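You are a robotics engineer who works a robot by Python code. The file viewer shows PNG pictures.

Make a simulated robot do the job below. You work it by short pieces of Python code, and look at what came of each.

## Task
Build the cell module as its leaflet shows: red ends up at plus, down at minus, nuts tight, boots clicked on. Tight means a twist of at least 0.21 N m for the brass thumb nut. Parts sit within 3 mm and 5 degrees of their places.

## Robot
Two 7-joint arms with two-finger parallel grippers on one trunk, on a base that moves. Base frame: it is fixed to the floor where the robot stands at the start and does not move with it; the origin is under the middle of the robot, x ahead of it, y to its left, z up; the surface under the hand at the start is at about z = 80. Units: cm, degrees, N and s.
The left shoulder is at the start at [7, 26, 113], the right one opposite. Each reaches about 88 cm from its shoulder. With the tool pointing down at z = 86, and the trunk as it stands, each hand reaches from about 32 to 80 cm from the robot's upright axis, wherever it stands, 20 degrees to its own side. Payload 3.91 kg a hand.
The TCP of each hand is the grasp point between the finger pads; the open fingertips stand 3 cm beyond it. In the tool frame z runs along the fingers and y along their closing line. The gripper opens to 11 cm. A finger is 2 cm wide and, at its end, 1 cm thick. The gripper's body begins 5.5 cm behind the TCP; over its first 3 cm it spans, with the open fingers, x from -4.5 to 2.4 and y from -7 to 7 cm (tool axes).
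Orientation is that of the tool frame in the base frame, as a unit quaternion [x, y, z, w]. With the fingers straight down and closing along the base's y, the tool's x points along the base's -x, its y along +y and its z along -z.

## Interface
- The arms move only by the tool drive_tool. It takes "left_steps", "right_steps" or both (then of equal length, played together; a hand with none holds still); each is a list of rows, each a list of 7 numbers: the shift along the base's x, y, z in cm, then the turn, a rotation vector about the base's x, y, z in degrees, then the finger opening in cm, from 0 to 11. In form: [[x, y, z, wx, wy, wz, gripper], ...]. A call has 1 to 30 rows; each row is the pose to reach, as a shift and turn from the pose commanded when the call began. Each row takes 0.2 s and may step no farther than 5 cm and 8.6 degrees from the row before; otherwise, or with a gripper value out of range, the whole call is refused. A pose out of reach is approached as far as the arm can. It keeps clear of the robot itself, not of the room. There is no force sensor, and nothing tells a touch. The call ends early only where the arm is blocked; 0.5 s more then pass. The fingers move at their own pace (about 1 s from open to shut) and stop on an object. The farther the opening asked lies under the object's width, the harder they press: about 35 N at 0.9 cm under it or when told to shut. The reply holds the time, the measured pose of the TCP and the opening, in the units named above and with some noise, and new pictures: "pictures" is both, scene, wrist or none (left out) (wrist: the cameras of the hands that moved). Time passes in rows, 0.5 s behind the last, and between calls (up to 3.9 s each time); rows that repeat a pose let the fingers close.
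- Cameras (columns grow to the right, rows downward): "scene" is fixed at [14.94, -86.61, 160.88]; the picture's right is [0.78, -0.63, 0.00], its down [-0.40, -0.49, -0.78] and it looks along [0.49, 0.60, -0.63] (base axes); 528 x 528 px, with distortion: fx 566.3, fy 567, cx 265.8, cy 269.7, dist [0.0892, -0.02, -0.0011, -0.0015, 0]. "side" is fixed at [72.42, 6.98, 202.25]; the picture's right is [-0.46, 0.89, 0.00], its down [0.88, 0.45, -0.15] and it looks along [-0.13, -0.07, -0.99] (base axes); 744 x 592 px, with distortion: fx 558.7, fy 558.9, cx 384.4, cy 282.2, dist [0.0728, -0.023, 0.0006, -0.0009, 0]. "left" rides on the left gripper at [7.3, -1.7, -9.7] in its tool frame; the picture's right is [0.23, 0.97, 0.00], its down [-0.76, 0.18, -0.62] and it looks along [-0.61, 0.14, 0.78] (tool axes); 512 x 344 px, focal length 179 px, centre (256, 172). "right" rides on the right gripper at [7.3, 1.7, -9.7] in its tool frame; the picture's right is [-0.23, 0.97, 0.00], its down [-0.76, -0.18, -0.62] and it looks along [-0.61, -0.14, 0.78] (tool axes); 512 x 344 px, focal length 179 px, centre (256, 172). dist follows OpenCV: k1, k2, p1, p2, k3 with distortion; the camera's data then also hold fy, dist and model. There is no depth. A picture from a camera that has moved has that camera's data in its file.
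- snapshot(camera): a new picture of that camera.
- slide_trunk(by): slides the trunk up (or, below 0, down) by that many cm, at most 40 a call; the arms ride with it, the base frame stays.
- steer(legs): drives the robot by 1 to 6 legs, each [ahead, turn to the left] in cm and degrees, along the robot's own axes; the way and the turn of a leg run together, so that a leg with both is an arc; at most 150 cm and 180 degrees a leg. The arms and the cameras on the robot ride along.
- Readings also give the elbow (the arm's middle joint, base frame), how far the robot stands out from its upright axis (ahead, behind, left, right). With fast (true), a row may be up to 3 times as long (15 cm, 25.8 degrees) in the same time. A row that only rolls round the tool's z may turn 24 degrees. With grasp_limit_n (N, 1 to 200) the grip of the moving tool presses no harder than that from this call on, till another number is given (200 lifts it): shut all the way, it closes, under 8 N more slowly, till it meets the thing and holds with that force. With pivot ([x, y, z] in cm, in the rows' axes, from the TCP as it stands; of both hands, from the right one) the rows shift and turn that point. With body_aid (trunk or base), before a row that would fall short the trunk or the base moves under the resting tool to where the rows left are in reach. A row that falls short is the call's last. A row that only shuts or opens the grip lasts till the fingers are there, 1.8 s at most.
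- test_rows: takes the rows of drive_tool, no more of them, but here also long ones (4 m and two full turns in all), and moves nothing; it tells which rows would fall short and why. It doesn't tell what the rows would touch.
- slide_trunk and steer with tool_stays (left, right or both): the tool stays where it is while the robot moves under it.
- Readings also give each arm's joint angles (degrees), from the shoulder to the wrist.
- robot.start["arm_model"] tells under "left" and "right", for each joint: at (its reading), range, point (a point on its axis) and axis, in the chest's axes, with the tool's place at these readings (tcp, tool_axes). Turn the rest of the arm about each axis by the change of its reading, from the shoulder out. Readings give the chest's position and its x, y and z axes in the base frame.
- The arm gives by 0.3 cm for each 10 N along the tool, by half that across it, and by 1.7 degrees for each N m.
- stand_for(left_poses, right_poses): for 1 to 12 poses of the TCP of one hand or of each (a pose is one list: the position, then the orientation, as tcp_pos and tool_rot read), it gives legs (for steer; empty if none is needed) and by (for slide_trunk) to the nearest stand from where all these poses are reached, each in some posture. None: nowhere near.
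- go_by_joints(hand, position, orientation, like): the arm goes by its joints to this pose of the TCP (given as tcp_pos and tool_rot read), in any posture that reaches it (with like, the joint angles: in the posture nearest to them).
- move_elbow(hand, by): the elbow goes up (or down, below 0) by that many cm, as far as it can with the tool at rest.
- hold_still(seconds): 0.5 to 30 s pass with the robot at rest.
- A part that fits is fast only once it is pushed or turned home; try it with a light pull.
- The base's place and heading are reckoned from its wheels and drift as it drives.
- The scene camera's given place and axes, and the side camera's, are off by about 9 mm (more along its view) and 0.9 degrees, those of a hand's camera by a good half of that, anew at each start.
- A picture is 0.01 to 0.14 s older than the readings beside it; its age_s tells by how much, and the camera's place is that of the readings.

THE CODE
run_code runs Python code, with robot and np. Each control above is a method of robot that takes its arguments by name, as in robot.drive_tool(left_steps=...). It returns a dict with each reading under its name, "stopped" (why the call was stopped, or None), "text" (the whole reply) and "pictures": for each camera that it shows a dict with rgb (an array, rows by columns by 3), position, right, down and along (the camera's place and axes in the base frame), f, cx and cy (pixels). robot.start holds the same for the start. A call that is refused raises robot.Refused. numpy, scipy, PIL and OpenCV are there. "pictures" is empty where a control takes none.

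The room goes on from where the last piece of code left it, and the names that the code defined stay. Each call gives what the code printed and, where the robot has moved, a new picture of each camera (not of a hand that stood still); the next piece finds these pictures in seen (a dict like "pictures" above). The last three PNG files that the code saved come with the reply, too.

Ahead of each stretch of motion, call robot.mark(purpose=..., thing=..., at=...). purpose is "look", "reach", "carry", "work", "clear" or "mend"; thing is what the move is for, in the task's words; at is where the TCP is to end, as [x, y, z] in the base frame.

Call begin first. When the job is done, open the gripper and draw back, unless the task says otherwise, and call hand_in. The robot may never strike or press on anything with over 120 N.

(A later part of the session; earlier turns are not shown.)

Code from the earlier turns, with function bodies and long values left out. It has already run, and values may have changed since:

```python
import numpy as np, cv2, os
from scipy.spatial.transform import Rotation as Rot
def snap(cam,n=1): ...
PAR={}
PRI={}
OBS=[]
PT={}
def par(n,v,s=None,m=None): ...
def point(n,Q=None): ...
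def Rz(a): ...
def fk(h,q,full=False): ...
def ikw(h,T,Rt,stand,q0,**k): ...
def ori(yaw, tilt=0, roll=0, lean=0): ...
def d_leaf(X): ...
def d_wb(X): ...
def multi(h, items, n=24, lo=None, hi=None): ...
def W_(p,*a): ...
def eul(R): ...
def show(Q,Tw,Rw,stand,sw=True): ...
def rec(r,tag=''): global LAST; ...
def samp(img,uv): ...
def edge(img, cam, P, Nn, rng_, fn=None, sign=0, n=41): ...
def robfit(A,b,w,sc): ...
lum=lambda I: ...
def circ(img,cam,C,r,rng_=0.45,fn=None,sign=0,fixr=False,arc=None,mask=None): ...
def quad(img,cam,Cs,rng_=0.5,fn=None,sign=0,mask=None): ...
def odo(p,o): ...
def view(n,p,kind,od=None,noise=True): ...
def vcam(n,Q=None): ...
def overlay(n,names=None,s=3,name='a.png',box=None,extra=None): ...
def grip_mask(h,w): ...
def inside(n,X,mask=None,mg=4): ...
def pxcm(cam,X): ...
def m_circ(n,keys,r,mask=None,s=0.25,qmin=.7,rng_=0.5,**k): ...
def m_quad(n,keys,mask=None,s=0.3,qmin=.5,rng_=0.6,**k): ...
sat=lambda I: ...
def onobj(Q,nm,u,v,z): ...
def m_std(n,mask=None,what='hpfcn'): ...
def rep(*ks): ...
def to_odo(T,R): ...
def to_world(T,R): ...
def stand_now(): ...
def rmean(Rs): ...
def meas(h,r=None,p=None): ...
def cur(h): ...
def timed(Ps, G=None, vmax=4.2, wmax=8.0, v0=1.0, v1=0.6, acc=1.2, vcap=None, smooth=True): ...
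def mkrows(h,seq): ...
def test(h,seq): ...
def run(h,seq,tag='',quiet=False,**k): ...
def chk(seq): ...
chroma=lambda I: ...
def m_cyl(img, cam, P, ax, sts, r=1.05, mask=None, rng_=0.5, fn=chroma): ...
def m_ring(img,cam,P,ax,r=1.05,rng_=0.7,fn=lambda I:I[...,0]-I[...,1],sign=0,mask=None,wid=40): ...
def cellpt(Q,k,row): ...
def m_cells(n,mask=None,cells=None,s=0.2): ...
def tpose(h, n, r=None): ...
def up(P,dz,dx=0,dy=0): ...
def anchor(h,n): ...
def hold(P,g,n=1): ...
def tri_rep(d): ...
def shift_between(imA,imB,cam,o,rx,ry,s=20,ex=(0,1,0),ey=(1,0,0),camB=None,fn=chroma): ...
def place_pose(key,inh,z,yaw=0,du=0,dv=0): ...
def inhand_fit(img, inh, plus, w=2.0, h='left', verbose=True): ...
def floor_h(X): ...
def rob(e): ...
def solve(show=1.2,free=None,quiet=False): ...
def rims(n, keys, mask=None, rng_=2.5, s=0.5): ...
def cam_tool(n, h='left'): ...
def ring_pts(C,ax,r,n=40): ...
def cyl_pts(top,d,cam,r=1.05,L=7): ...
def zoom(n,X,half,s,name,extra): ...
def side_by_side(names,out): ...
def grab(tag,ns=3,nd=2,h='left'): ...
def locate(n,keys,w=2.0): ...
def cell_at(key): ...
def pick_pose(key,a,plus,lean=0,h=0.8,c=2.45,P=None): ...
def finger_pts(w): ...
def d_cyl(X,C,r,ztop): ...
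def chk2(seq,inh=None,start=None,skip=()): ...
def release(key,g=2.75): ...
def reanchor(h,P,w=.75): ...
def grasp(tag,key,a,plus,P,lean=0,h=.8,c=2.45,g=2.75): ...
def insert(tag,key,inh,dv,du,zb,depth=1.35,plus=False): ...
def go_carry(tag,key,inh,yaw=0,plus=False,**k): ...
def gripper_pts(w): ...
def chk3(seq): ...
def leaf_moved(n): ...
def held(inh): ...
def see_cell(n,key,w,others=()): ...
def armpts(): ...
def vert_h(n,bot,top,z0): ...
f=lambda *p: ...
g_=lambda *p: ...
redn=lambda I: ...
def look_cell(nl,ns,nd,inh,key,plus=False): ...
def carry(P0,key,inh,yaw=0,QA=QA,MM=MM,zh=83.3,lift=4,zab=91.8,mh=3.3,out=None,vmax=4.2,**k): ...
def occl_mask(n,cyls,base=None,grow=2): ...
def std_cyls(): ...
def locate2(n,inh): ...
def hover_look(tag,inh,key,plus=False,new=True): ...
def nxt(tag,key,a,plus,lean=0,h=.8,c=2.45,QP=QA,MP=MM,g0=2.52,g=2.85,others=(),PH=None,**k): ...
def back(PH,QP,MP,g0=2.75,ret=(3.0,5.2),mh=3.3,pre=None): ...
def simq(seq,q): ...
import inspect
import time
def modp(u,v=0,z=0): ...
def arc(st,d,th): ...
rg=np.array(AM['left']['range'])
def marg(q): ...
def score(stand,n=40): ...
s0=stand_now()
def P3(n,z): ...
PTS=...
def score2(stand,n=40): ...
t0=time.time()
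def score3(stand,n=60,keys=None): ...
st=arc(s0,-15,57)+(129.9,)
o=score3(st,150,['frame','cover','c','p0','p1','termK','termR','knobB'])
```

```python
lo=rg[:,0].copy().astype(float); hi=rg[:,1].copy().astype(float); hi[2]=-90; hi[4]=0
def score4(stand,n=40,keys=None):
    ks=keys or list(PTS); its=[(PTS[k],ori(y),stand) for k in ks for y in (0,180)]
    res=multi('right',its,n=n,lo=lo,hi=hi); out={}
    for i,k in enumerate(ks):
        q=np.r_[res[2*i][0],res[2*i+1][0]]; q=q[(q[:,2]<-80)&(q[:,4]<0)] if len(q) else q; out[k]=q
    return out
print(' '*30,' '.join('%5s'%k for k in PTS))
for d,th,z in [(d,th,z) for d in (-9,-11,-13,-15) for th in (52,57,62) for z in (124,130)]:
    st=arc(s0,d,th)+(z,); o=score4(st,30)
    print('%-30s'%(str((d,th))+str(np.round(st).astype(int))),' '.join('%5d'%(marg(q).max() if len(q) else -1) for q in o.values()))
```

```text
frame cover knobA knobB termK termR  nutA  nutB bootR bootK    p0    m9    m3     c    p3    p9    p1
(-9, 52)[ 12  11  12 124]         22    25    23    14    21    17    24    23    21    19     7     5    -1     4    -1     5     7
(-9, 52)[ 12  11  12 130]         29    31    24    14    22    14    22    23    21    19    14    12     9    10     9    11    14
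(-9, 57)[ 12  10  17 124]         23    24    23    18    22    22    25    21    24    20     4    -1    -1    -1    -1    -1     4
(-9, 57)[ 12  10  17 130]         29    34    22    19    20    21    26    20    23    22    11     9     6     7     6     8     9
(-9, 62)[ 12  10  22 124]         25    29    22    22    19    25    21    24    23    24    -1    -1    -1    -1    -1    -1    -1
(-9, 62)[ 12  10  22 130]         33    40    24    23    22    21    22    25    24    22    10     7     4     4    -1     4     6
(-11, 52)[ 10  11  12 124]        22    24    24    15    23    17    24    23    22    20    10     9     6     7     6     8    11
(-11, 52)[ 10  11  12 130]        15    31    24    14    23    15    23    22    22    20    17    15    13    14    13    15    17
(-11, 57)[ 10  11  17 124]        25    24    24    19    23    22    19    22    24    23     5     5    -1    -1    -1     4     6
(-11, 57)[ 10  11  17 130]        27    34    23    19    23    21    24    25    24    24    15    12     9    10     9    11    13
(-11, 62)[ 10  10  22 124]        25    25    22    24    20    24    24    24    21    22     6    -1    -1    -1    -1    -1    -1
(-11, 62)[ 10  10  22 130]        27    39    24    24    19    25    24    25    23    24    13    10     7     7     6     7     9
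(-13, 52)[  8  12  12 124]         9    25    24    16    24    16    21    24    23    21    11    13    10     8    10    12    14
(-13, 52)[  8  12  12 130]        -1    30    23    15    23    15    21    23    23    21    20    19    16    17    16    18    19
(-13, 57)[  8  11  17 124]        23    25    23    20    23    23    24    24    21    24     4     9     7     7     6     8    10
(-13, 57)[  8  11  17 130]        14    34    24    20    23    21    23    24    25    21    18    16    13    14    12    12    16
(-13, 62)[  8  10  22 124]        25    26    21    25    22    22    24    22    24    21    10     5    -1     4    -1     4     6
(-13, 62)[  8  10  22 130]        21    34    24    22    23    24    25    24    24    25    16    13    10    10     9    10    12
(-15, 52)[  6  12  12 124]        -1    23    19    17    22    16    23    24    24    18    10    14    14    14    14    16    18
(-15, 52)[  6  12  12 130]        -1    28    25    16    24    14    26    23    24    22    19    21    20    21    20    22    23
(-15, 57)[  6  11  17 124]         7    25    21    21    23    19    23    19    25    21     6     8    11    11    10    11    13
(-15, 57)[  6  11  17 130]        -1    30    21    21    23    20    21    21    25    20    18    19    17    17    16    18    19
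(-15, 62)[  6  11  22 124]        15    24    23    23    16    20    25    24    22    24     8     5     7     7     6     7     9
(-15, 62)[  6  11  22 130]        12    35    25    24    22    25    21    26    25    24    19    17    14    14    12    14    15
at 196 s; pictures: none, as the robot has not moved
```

```python
def wfk(h,q,st=None):
    st=st or stand_now(); t,R,A,Pp=fk(h,q,True); Rb=Rz(st[2]); o=np.array([st[0],st[1],st[3]])
    return Rb@t+o, Rb@R, Pp@Rb.T+o
qL=np.array(LAST['left_joint angles']); P0=cur('left'); print(P0[0],wfk('left',qL)[0])
bb=-P0[1][:,2].copy(); bb[2]=0; bb/=np.linalg.norm(bb); dv=bb*2.0+[0,0,5.2]
P1=(P0[0]+dv*.5,P0[1]); P2=(P0[0]+dv,P0[1]); P3_=(P2[0]+[0,0.3,3.0],P0[1])
q3,e=ikw('left',P3_[0],P3_[1],stand_now(),qL); print(np.round(q3),e)
st2=arc(s0,-12,57)+(129.9,)
for qp in ([90,15,-125,85,-45,45,23],[85,25,-125,85,-45,40,23],[80,25,-120,75,-45,50,23],[90,25,-130,80,-35,55,23]):
    t,R=fk('left',np.array(qp,float))[:2]; T,Rw,Pp=wfk('left',np.array(qp,float)); T2,R2,Pp2=wfk('left',np.array(qp,float),st2)
    print(qp,'chest',np.round(t),'z',np.round(R[:,2],2),'world',np.round(T),'elbow',np.round(Pp[3]),'wr',np.round(Pp[5]),'| after',np.round(T2),np.round(Pp2[3]),np.round(Pp2[5]))
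```

```text
[ 53.99 -25.79  86.88] [ 53.98 -25.7   86.83]
[  84.   -5. -128.   51.  -37.   72.   22.] 0.0
[90, 15, -125, 85, -45, 45, 23] chest [ 43.   9. -36.] z [-0.59 -0.34 -0.73] world [ 60. -12.  94.] elbow [ 76.   6. 128.] wr [ 72. -15. 107.] | after [48. 32. 94.] [ 42.  56. 128.] [ 57.  42. 107.]
[85, 25, -125, 85, -45, 40, 23] chest [ 44.  16. -41.] z [-0.53 -0.41 -0.74] world [64. -7. 89.] elbow [ 78.  12. 125.] wr [ 77.  -8. 103.] | after [46. 39. 89.] [ 38.  61. 125.] [ 53.  49. 103.]
[80, 25, -120, 75, -45, 50, 23] chest [ 46.  15. -41.] z [-0.54 -0.56 -0.63] world [ 65. -10.  89.] elbow [ 78.  12. 122.] wr [ 80.  -8. 101.] | after [49. 38. 89.] [ 37.  61. 122.] [ 55.  52. 101.]
[90, 25, -130, 80, -35, 55, 23] chest [ 47.  16. -36.] z [-0.55 -0.53 -0.64] world [ 67. -10.  94.] elbow [ 78.  12. 128.] wr [ 81.  -8. 106.] | after [50. 40. 94.] [ 38.  61. 128.] [ 57.  53. 106.]
at 196 s; pictures: none, as the robot has not moved
```

```python
sn=stand_now()
def chest2w(p,st): return Rz(st[2])@np.array(p,float)+[st[0],st[1],st[3]]
for qp in ([120,25,-130,85,-50,40,23],[118,28,-130,80,-45,45,23],[120,30,-130,75,-40,55,23],[115,30,-130,70,-40,55,23]):
    t,R=fk('left',np.array(qp,float))[:2]; T,Rw,Pp=wfk('left',np.array(qp,float)); T2,R2,Pp2=wfk('left',np.array(qp,float),st2)
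    print(qp,'chest',np.round(t),'z',np.round(R[:,2],2),'world',np.round(T),'elbow',np.round(Pp[3]),'wr',np.round(Pp[5]),'wb %.1f'%d_wb(Pp[3:]).min(),'| after',np.round(T2),np.round(Pp2[3]),np.round(Pp2[5]))
qp=np.array([118,30,-130,80,-45,45,23.])
Ps=[P0,P1,P2,P3_]
for s in np.linspace(0,1,13)[1:]:
    w=np.array([s**.8,s**1.5,s,s,s,s,s]); q=q3+(qp-q3)*w; T,Rw,Pp=wfk('left',q); Ps.append((T,Rw))
    fa=np.r_[Pp[3:],[Pp[3]*(1-t)+Pp[4]*t for t in (.3,.5,.7,.85)]]
    print(np.round(T,1),'hand-leaf %.1f arm-leaf %.1f wb %.1f'%(d_leaf(T+gripper_pts(2.6)@Rw.T).min(),d_leaf(fa).min(),d_wb(fa).min()))
seq=timed(Ps,[2.56]*len(Ps),v0=.8,v1=1.0,wmax=8.4,vcap=[1,2,2.6,3.4]+[4.4]*12)
print(len(seq)); chk(seq); chk3(seq); print(test('left',seq))
```

```text
[120, 25, -130, 85, -50, 40, 23] chest [ 59.  21. -15.] z [-0.05 -0.29 -0.96] world [ 79. -14. 114.] elbow [ 76.  14. 146.] wr [ 84. -10. 133.] wb 11.5 | after [ 60.  48. 114.] [ 34.  60. 146.] [ 59.  54. 133.]
[118, 28, -130, 80, -45, 45, 23] chest [ 61.  22. -15.] z [-0.05 -0.42 -0.91] world [ 82. -14. 115.] elbow [ 77.  16. 144.] wr [ 87.  -9. 132.] wb 8.1 | after [ 61.  50. 115.] [ 34.  62. 144.] [ 60.  58. 132.]
[120, 30, -130, 75, -40, 55, 23] chest [ 63.  22. -10.] z [-0.05 -0.56 -0.83] world [ 83. -15. 120.] elbow [ 77.  17. 145.] wr [ 90.  -7. 136.] wb 5.3 | after [ 62.  50. 120.] [ 32.  63. 145.] [ 60.  61. 136.]
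[115, 30, -130, 70, -40, 55, 23] chest [ 64.  24. -14.] z [-0.05 -0.56 -0.82] world [ 85. -14. 116.] elbow [ 78.  17. 142.] wr [ 93.  -7. 132.] wb 3.0 | after [ 64.  53. 116.] [ 33.  63. 142.] [ 61.  63. 132.]
[ 58.  -26.5  97.7] hand-leaf 4.3 arm-leaf 11.0 wb 20.8
[ 59.9 -26.5  99.5] hand-leaf 4.0 arm-leaf 11.4 wb 19.7
[ 62.1 -26.2 101.2] hand-leaf 3.6 arm-leaf 12.0 wb 18.4
[ 64.4 -25.6 102.8] hand-leaf 3.0 arm-leaf 12.4 wb 17.0
[ 66.8 -24.8 104.4] hand-leaf 2.4 arm-leaf 12.4 wb 15.6
[ 69.2 -23.8 106. ] hand-leaf 3.1 arm-leaf 12.8 wb 14.2
[ 71.6 -22.5 107.6] hand-leaf 4.3 arm-leaf 13.7 wb 12.8
[ 74.  -21.  109.2] hand-leaf 6.4 arm-leaf 15.0 wb 11.4
[ 76.3 -19.3 110.7] hand-leaf 7.2 arm-leaf 16.4 wb 10.2
[ 78.5 -17.4 112.2] hand-leaf 6.0 arm-leaf 18.0 wb 9.0
[ 80.6 -15.3 113.7] hand-leaf 5.5 arm-leaf 19.5 wb 8.0
[ 82.6 -13.  115. ] hand-leaf 5.5 arm-leaf 20.9 wb 7.2
15
hand-leaf 2.0 hand-wb 0.7 zmin 85.4 J6-leaf 7.7 J6-wb 7.2
leaf by row [2.1 2.3 2.8 3.9 4.1 3.4 2.6 2.3 3.6 5.6 6.3 5.5 5.4 5.4]
every row is in reach
at 196 s; pictures: scene, side
```

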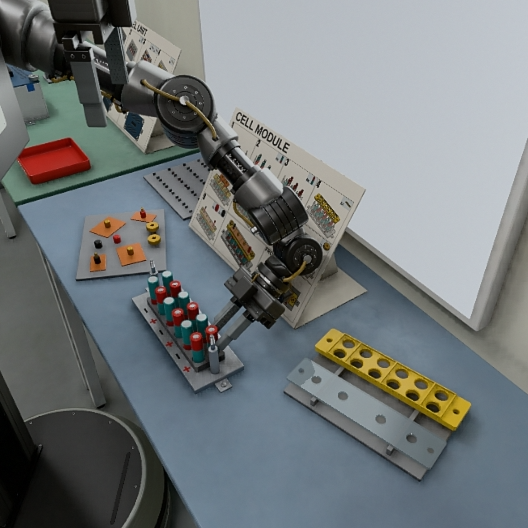

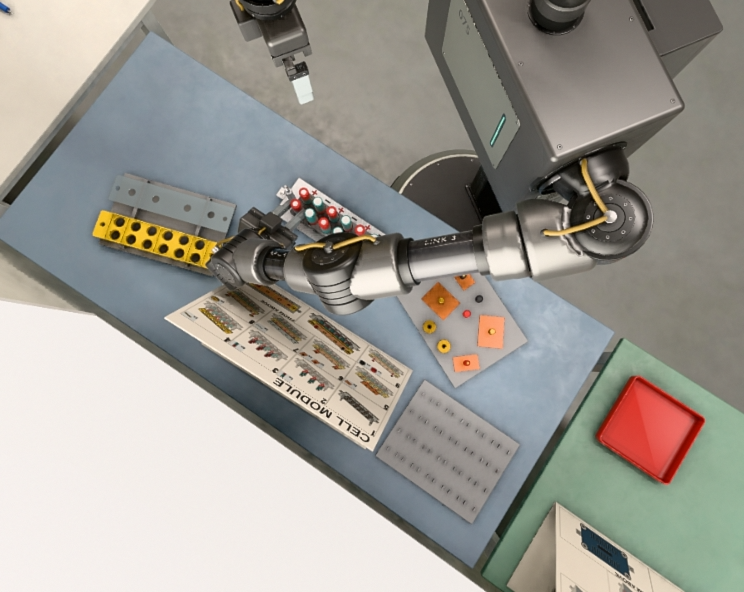

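```python
from scipy.spatial.transform import Slerp
def slerp(Ra,Rb,t): return Rot.from_rotvec(Rot.from_matrix(Rb@Ra.T).as_rotvec()*t).as_matrix()@Ra
def bez(pts,n):
    pts=np.array(pts,float); out=[]
    for t in np.linspace(0,1,n):
        p=pts.copy()
        while len(p)>1: p=p[:-1]*(1-t)+p[1:]*t
        out.append(p[0])
    return np.array(out)
for qp in ([105,30,-130,110,-45,20,23],[110,25,-130,110,-45,25,23],[112,28,-130,112,-45,20,23]):
    t,R=fk('left',np.array(qp,float))[:2]; T,Rw,Pp=wfk('left',np.array(qp,float)); T2,R2,Pp2=wfk('left',np.array(qp,float),st2)
    print(qp,'chest',np.round(t),'z',np.round(R[:,2],2),'world',np.round(T),'elbow',np.round(Pp[3]),'wr',np.round(Pp[5]),'wb %.1f'%d_wb(Pp[3:]).min(),'| after',np.round(T2),np.round(Pp2[3]),np.round(Pp2[5]))
qp=np.array([120,30,-130,112,-45,25,23.]); TP,RP_,_=wfk('left',qp); print(TP,RP_[:,2],wfk('left',qp,st2)[0])
B=bez([P3_[0],P3_[0]+[0.5,0.5,9],TP+[-4,-10,0],TP],12)
Ps=[P0,P1,P2]+[(B[i],slerp(P0[1],RP_,i/11)) for i in range(12)]
seq=timed(Ps,[2.56]*len(Ps),v0=.8,v1=1.0,wmax=8.4,vcap=[1,2,2.6,3.4]+[4.4]*11)
print(len(seq)); chk(seq); chk3(seq); simq(seq,qL); print(test('left',seq))
```

```text
[105, 30, -130, 110, -45, 20, 23] chest [ 44.  19. -32.] z [-0.26 -0.24 -0.93] world [67. -5. 98.] elbow [ 79.  16. 137.] wr [ 73.  -5. 116.] wb 19.1 | after [45. 42. 98.] [ 35.  64. 137.] [ 49.  48. 116.]
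[110, 25, -130, 110, -45, 25, 23] chest [ 44.  17. -28.] z [-0.28 -0.2  -0.94] world [ 65.  -7. 102.] elbow [ 77.  13. 140.] wr [ 72.  -7. 120.] wb 20.4 | after [ 47.  40. 102.] [ 36.  61. 140.] [ 51.  45. 120.]
[112, 28, -130, 112, -45, 20, 23] chest [ 46.  18. -27.] z [-0.18 -0.22 -0.96] world [ 67.  -7. 103.] elbow [ 78.  15. 141.] wr [ 73.  -6. 121.] wb 20.3 | after [ 48.  42. 103.] [ 35.  62. 141.] [ 50.  47. 121.]
[ 69.23  -7.67 108.83] [-0.25 -0.11 -0.96] [ 49.31  42.93 108.84]
13
hand-leaf 2.0 hand-wb 13.9 zmin 85.4 J6-leaf 7.7 J6-wb 21.3
leaf by row [2.1 2.3 2.8 4.1 5.8 7.1 7.8 8.  8.3 9.1 9.6 9.9]
local ik end [ 118.   31. -126.  112.  -49.   24.   22.] wb 21.1 err 0.0 arm-leaf [ 7.7  7.9  8.1  9.2 11.5 14.3 16.7 17.9 18.5 19.  19.4 19.5 19.6]
every row is in reach
at 196 s; pictures: scene, side
```

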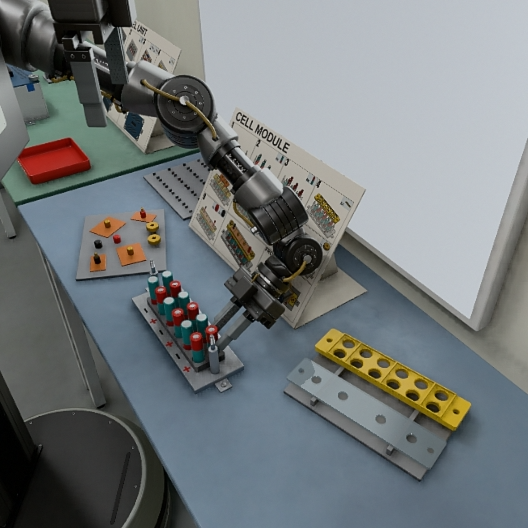

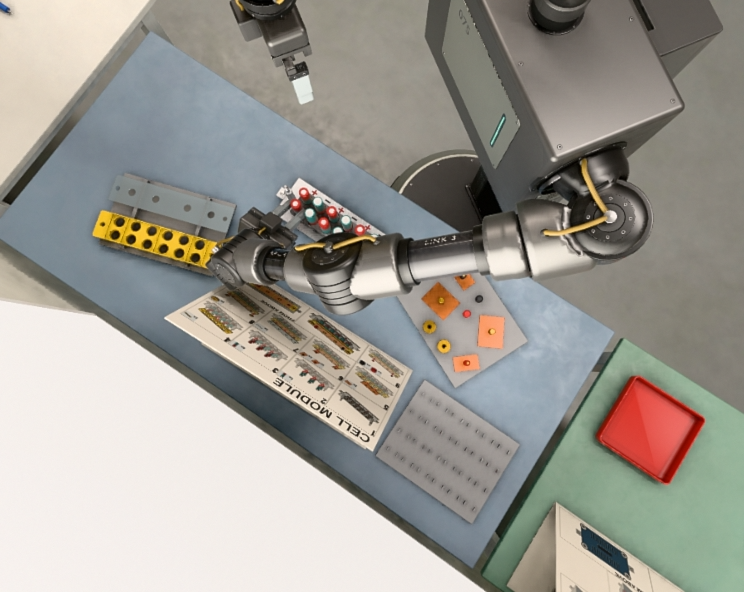

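```python
TP=chest2w((45,28,-18),sn); print(TP,chest2w((45,28,-18),st2))
B=bez([P3_[0],P3_[0]+[0.5,0.5,10],TP+[-6,-12,0],TP],12)
Ps=[P0,P1,P2]+[(B[i],slerp(P0[1],RP_,i/11)) for i in range(12)]
seq=timed(Ps,[2.56]*len(Ps),v0=.8,v1=1.0,wmax=8.4,vcap=[1,2,2.6,3.4]+[4.4]*11)
print(len(seq)); chk(seq); chk3(seq); simq(seq,qL); tr=test('left',seq); print(tr)
robot.mark(purpose='clear',thing='last cell',at=[float(x) for x in to_odo(TP,RP_)[0]])
run('left',seq,'park')
print(LAST['text'])
```

```text
[ 72.89   1.18 111.89] [ 43.88  50.82 111.9 ]
15
hand-leaf 2.0 hand-wb 11.2 zmin 85.4 J6-leaf 7.7 J6-wb 18.9
leaf by row [ 2.1  2.3  2.9  4.3  6.   7.3  7.9  8.2  8.4  9.3 10.2 10.9 11.4 11.3]
local ik end [ 127.   44. -131.  117.  -55.   28.   13.] wb 18.9 err 0.0 arm-leaf [ 7.7  7.9  8.2  9.4 11.9 14.4 16.6 17.9 18.6 19.3 19.9 20.3 20.6 20.6 20.6]
every row is in reach
park t 200.0 n 15 err [ 0.08  0.02 -0.05] [-0.1   0.29 -0.16] grip 2.56 q [123, 46, -124, 117, -61, 28, 12] chest z 129.8
time_s: 200.0
left_tcp_pos: [72.67, 1.7, 111.84]
left_tool_rot: [0.987, -0.07, -0.125, 0.068]
left_grip_width: 2.56
left_joint angles: [122.6, 46.5, -123.6, 117.0, -60.6, 27.6, 11.7]
left_elbow: [77.28, 28.59, 143.56]
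right_tcp_pos: [42.23, -23.53, 134.34]
right_tool_rot: [0.334, 0.942, 0.001, 0.0]
right_grip_width: 11.0
right_joint angles: [139.2, 18.3, -89.3, 114.0, -84.0, 49.1, -171.2]
right_elbow: [22.16, -38.4, 157.56]
left joints allow a turn about the tool's z of: [180.0, -160.0]
trunk travel left (down, up): [-80.8, 13.2]
robot x, y, heading: [20.13, 8.41, -39.3]
stands out: [54.1, 28.4, 59.6, 40.5]
chest position: [20.11, 8.2, 129.8]
chest axes: [[0.7763, -0.6304, -0.0003], [0.6304, 0.7763, 0.0], [0.0002, -0.0001, 1.0]]
at 200 s; pictures: scene, left, side
```

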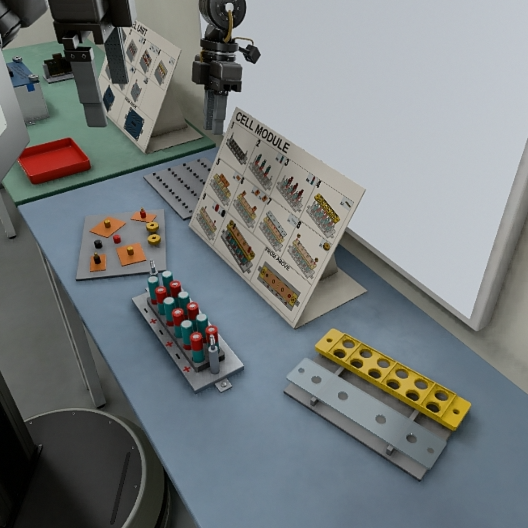

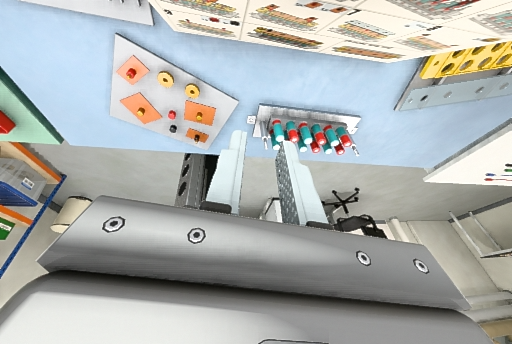

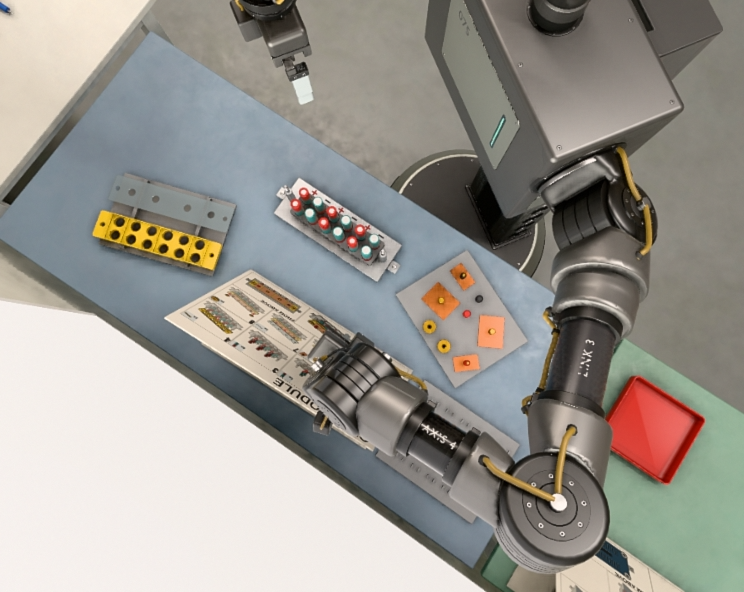

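```python
grab('32',6,6)
robot.mark(purpose='reach',thing='yellow frame',at=[71.5,-49.2,90.0])
r=rec(robot.steer(legs=[[-12,57]]),'steer2'); print(r['text'])
```

```text
time_s: 203.1
left_tcp_pos: [43.7, 50.28, 111.86]
left_tool_rot: [0.902, 0.407, -0.08, 0.117]
left_grip_width: 2.56
left_joint angles: [122.6, 46.5, -123.6, 116.9, -60.7, 27.6, 12.1]
left_elbow: [23.87, 68.9, 143.35]
right_tcp_pos: [47.71, 10.97, 134.36]
right_tool_rot: [-0.149, 0.989, 0.0, -0.002]
right_grip_width: 11.0
right_joint angles: [139.2, 18.3, -89.3, 114.0, -84.0, 49.1, -171.2]
right_elbow: [49.07, -14.04, 158.0]
trunk travel left (down, up): [-80.8, 13.2]
robot x, y, heading: [8.87, 10.42, 16.9]
stands out: [54.1, 28.4, 59.5, 40.5]
chest position: [9.01, 10.24, 129.73]
chest axes: [[0.9562, 0.2928, -0.0009], [-0.2928, 0.9562, 0.0005], [0.001, -0.0002, 1.0]]
at 203 s; pictures: scene, right, left, side
```

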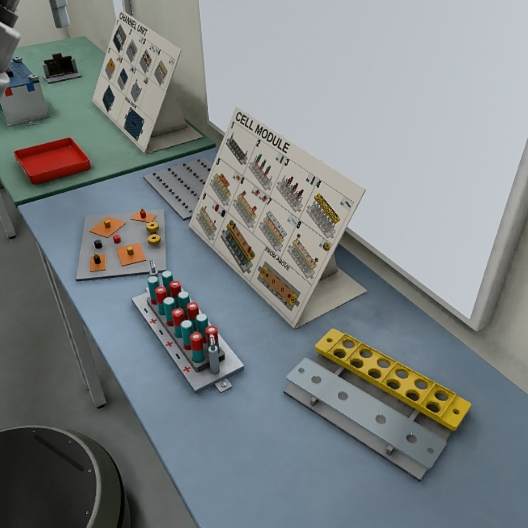

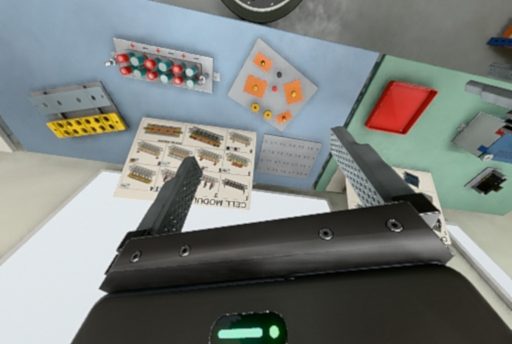

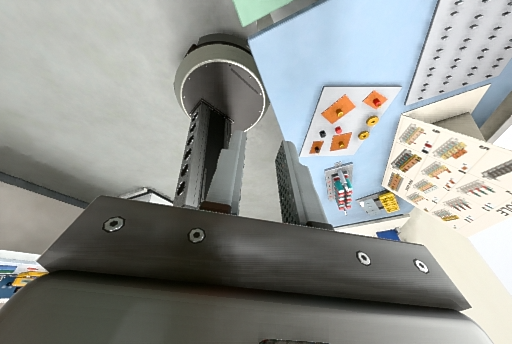

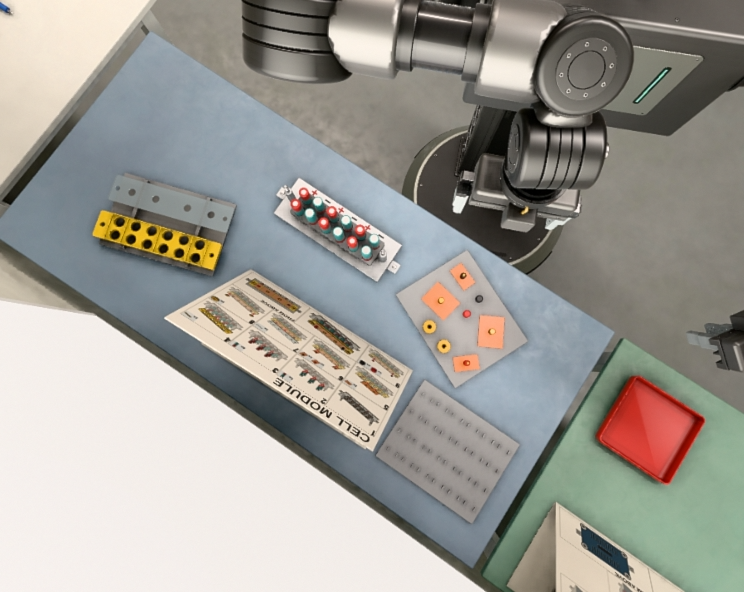

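```python
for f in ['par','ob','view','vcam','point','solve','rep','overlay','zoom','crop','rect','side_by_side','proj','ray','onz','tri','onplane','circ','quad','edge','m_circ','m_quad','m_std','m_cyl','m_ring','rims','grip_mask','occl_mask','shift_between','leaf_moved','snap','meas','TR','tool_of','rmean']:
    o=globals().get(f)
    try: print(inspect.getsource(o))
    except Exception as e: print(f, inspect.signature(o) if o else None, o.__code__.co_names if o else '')
par('od2',PAR['od1'],[1,1,1.5]); OD='od2'
view('R33',snap('right',3),'right',OD); view('L33',snap('left',3),'left',OD); view('S33',snap('scene',8),'scene'); view('D33',snap('side',8),'side')
print(to_world(np.array([0,0,0.]),np.eye(3)), to_world(np.array([50,0,0.]),np.eye(3))[0])
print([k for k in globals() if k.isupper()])
```

```text
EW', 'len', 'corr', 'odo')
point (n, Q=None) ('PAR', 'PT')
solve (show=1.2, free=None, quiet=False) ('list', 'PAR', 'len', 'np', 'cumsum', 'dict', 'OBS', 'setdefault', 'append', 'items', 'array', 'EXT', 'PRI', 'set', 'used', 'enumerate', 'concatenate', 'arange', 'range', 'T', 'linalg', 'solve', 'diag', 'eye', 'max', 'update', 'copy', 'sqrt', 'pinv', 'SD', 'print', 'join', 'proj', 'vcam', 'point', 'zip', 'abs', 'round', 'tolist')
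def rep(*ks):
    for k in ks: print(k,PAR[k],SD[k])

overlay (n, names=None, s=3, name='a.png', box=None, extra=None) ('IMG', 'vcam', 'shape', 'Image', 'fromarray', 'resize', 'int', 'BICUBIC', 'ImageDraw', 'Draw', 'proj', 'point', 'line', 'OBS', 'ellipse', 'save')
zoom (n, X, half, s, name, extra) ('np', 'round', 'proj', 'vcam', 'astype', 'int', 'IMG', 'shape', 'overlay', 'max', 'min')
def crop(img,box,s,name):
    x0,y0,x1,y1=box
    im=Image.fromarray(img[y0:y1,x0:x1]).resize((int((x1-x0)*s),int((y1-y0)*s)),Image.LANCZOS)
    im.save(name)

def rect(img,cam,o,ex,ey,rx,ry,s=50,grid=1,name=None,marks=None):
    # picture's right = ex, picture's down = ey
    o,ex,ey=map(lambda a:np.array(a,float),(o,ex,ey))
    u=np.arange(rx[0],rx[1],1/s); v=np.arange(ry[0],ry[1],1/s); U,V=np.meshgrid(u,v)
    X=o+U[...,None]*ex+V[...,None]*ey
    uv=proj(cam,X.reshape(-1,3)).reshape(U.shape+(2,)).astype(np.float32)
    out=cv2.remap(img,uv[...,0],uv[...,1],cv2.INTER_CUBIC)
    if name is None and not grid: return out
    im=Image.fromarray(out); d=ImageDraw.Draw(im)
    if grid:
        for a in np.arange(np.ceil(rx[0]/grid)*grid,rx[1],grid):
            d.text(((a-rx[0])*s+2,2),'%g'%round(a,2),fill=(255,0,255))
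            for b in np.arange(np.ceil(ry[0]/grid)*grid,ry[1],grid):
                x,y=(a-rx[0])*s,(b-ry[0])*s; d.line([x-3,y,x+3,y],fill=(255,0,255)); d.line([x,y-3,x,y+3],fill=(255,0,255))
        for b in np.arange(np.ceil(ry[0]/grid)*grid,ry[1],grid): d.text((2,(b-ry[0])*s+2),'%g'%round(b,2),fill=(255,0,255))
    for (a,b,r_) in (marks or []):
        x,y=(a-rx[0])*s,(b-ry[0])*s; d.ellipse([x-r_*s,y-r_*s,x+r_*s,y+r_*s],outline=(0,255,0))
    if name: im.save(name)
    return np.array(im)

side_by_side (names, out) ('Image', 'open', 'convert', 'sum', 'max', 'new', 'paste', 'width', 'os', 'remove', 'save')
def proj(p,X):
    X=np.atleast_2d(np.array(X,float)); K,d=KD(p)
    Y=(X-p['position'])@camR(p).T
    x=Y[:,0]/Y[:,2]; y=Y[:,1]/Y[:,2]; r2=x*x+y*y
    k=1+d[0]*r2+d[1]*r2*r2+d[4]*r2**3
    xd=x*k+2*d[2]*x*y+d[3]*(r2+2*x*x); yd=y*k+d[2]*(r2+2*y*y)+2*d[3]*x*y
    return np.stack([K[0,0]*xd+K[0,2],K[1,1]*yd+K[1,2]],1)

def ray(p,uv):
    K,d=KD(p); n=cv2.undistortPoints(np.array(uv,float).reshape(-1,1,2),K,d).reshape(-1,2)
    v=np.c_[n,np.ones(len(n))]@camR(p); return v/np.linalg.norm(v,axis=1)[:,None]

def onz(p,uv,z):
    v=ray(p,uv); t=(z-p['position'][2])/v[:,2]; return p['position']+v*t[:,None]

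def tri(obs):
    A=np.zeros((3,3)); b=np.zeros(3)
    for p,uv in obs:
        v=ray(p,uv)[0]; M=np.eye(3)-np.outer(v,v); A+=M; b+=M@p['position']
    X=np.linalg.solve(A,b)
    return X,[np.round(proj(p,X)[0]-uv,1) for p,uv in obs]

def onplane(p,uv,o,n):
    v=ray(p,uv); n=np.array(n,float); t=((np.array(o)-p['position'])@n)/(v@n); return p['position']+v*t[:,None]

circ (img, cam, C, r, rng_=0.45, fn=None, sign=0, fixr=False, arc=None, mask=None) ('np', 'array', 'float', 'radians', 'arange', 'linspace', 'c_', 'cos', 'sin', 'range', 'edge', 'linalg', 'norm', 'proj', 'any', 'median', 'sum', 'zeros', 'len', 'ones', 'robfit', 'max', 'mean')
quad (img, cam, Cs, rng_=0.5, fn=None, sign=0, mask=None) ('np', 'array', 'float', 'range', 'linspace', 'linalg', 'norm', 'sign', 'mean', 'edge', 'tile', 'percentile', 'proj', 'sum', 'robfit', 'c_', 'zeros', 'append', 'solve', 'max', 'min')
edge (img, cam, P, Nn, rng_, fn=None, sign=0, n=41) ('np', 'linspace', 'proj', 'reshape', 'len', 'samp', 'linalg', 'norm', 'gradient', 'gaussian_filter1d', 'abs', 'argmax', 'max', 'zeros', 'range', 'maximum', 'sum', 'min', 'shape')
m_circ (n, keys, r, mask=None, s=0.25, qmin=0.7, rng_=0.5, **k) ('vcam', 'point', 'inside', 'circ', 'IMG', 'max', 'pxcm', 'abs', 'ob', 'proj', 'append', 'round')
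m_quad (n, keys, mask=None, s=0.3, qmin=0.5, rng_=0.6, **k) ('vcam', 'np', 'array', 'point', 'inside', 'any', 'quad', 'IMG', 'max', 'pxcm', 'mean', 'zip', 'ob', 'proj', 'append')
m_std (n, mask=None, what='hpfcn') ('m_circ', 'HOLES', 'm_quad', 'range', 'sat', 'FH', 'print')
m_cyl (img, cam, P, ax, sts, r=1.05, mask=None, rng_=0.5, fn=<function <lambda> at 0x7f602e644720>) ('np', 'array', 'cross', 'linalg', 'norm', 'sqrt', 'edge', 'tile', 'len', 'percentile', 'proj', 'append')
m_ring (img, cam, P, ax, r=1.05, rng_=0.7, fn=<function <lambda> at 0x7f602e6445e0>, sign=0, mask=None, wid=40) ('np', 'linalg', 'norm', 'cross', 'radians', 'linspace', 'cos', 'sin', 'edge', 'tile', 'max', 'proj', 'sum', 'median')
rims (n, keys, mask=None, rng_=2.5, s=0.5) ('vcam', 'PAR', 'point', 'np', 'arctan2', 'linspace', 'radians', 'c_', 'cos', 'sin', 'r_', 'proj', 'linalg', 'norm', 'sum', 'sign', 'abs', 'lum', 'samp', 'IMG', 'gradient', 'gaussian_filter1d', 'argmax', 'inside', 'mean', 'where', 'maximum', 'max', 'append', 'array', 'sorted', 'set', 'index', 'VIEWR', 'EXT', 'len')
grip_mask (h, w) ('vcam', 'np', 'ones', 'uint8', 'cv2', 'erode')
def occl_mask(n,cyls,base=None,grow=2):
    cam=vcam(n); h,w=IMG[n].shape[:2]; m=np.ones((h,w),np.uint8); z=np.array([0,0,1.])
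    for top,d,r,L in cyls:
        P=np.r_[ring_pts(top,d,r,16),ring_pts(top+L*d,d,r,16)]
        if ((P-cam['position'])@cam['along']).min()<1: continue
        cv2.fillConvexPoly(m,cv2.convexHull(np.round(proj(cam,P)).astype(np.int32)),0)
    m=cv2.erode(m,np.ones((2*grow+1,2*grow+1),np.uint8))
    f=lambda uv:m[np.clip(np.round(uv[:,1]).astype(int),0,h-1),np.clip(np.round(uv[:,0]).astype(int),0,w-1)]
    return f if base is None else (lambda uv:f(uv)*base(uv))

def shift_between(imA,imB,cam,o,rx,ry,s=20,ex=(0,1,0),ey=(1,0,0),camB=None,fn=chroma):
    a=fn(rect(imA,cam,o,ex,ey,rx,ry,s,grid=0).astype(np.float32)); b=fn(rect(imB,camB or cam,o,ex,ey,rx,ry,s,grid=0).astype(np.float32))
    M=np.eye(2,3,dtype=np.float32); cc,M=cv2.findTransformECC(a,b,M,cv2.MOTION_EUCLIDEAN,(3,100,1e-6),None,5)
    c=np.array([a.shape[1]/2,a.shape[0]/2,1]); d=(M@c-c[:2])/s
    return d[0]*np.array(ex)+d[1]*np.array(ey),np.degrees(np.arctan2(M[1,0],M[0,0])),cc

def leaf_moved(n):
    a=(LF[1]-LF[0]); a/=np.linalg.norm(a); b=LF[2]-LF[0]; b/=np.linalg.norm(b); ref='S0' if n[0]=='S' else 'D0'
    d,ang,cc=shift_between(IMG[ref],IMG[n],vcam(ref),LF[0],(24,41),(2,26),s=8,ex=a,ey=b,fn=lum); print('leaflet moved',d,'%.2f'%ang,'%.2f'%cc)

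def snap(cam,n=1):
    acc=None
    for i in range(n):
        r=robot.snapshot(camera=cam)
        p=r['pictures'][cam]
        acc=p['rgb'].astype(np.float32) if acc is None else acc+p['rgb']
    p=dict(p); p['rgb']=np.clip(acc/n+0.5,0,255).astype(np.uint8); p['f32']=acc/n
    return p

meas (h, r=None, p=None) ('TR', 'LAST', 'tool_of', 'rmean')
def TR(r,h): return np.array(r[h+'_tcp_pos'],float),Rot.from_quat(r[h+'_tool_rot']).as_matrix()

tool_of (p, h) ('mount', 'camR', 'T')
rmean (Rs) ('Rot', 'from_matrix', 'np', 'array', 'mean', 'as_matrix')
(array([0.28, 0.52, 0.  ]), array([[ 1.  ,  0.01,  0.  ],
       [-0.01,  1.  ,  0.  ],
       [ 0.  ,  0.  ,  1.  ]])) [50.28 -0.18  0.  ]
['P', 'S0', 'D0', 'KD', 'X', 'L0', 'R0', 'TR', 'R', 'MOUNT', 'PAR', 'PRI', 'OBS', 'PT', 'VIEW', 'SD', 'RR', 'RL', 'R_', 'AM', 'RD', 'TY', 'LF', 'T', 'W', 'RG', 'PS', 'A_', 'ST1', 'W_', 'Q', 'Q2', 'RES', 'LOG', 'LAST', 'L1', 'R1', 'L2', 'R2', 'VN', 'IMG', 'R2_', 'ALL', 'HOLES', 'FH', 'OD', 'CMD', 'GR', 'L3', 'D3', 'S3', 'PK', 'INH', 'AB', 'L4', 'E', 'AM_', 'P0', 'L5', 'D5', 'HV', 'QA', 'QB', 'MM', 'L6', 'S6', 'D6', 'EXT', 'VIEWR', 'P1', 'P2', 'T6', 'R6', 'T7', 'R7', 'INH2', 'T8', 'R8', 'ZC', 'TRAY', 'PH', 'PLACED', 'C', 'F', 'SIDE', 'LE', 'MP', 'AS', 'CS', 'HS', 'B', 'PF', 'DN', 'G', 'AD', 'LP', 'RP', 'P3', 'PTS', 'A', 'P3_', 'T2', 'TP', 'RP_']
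at 203 s; pictures: none, as the robot has not moved
```

```python
print(list(PT.keys()))
print(OBS[0], len(OBS), {k:v for k,v in list(PRI.items())[:8]}, PRI['od2'])
overlay('R33',s=4,name='a.png',box=(20,20,340,200))
overlay('L33',s=5,name='b.png',box=(280,60,470,230))
```

```text
['h0n', 'h0f', 'plus0', 'h1n', 'h1f', 'min1', 'h2n', 'h2f', 'plus2', 'h3n', 'h3f', 'min3', 'h4n', 'h4f', 'plus4', 'h5n', 'h5f', 'min5', 'bc0', 'bc1', 'bc2', 'bc3', 'post0top', 'post0sh', 'post1top', 'post1sh', 'tr0', 'tr1', 'tr2', 'tr3', 'nutA', 'nutB', 'knobA', 'knobB', 'bootR', 'bootK', 'termK', 'termR', 'pA0', 'pA1', 'pA2', 'pA3', 'pB0', 'pB1', 'pB2', 'pB3', 'pK0', 'pK1', 'pK2', 'pK3', 'pR0', 'pR1', 'pR2', 'pR3', 'ct0', 'ct1', 'fh0', 'fh1', 'cv0', 'cv1', 'cv2', 'cv3', 'cv4', 'cv5', 'rk0', 'rk1', 'tpp', 'tmp', 'tpm', 'tmm', 'R0tmp', 'R0tmm', 'L0tmm', 'f0n', 'f0f', 'f1n', 'f1f', 'f2n', 'f2f', 'f3n', 'f3f', 'f4n', 'f4f', 'f5n', 'f5f', 'A0', 'A1', 'A2', 'A3', 'A4', 'A5', 'B0', 'B1', 'B2', 'B3', 'B4', 'B5', 'ct2', 'ct3', 'tpp3', 'tmp3', 'tpm3']
('D0', 'plus0', array([314.19, 192.19]), 0.25) 373 {'c_scene': (array([0., 0., 0., 0., 0., 0.]), array([0.7, 0.7, 1.2, 0.6, 0.6, 0.6])), 'c_side': (array([0., 0., 0., 0., 0., 0.]), array([0.7, 0.7, 1.2, 0.6, 0.6, 0.6])), 'c_left': (array([0., 0., 0., 0., 0., 0.]), array([0.35, 0.35, 0.6 , 0.35, 0.35, 0.35])), 'c_right': (array([0., 0., 0., 0., 0., 0.]), array([0.35, 0.35, 0.6 , 0.35, 0.35, 0.35])), 'tip': (array([1., 0., 3.]), array([0.05, 0.05, 0.08])), 'od1': (array([0., 0., 0.]), array([1. , 1. , 1.5])), 'v_L1': (array([0., 0., 0., 0., 0., 0.]), array([0.04, 0.04, 0.04, 0.06, 0.06, 0.06])), 'v_R1': (array([0., 0., 0., 0., 0., 0.]), array([0.04, 0.04, 0.04, 0.06, 0.06, 0.06]))} (array([ 0.28, -0.18, -0.8 ]), array([1. , 1. , 1.5]))
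at 203 s; pictures: a.png, b.png
```

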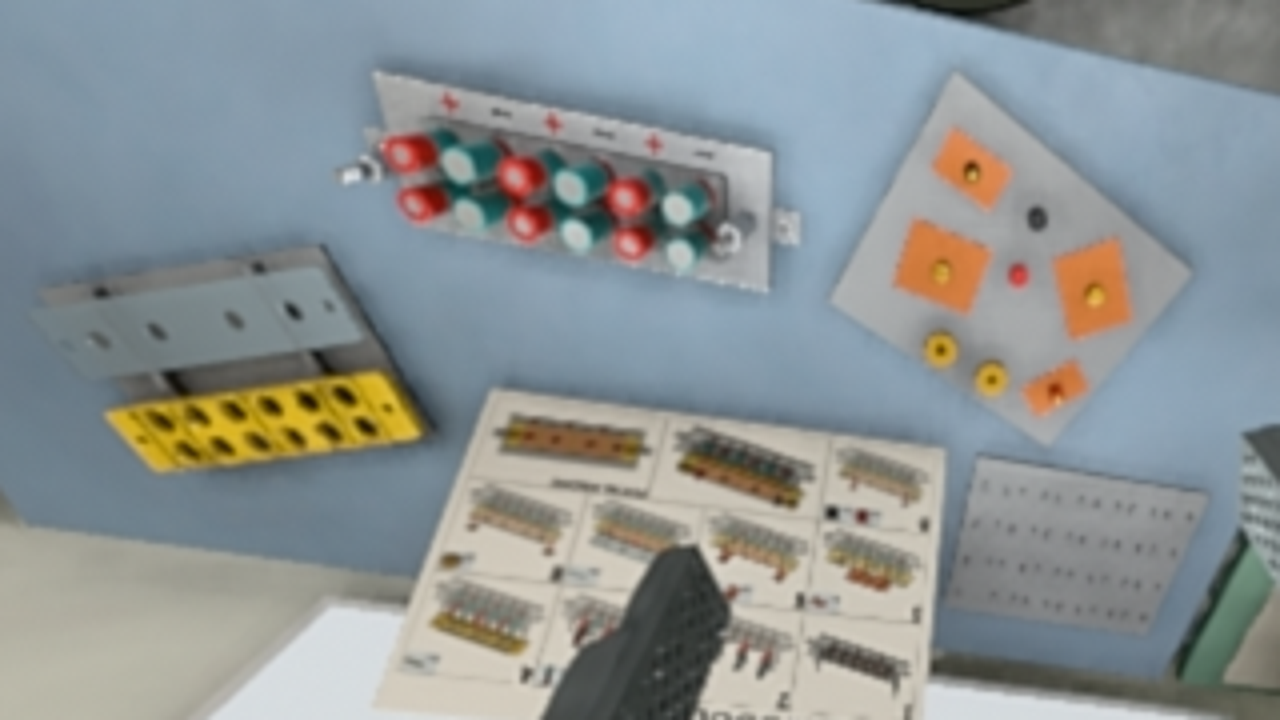

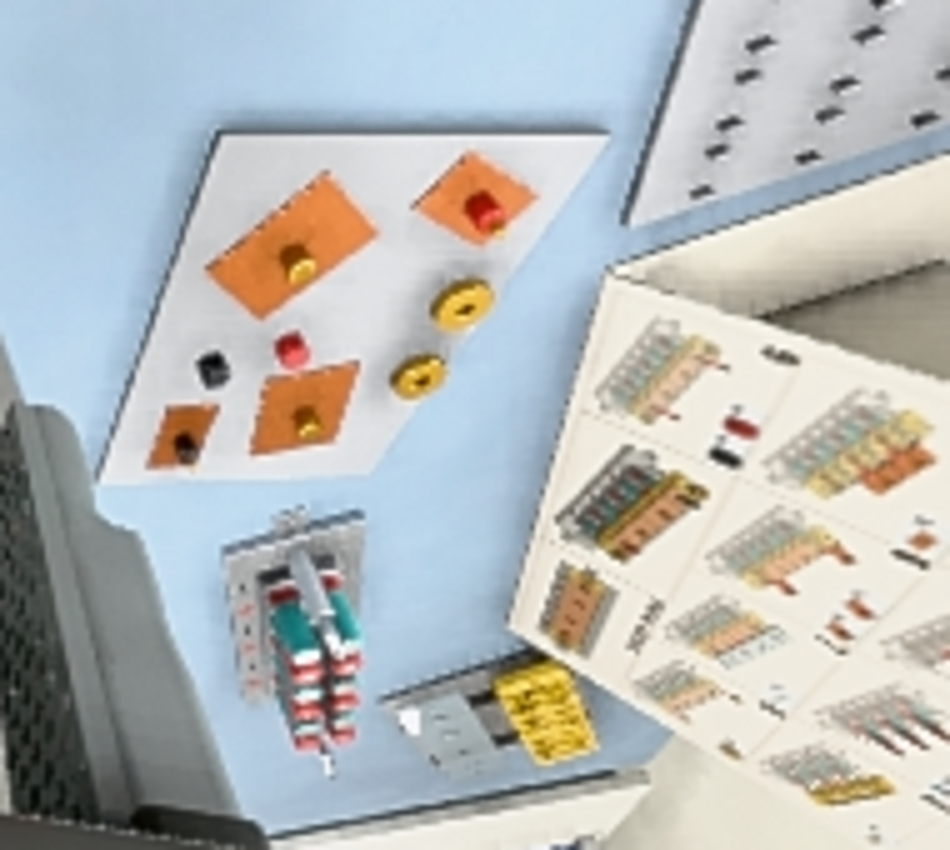

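```python
NM=['bc0','bc1','bc2','bc3','plus0','plus2','plus4','min1','min3','min5','tr0','tr1','tr2','tr3','nutA','nutB','knobA','knobB','bootR','bootK','termK','termR','fh0','fh1','post0top','post1top']+['p%s%d'%(a,i) for a in 'ABKR' for i in range(4)]+['cv%d'%i for i in range(6)]
overlay('R33',NM,s=4,name='a.png',box=(20,20,340,200))
overlay('L33',NM,s=5,name='b.png',box=(280,60,470,230))
overlay('L32',NM,s=3.5,name='c.png',box=(90,10,500,180))
```

```text
at 203 s; pictures: a.png, b.png, c.png
```

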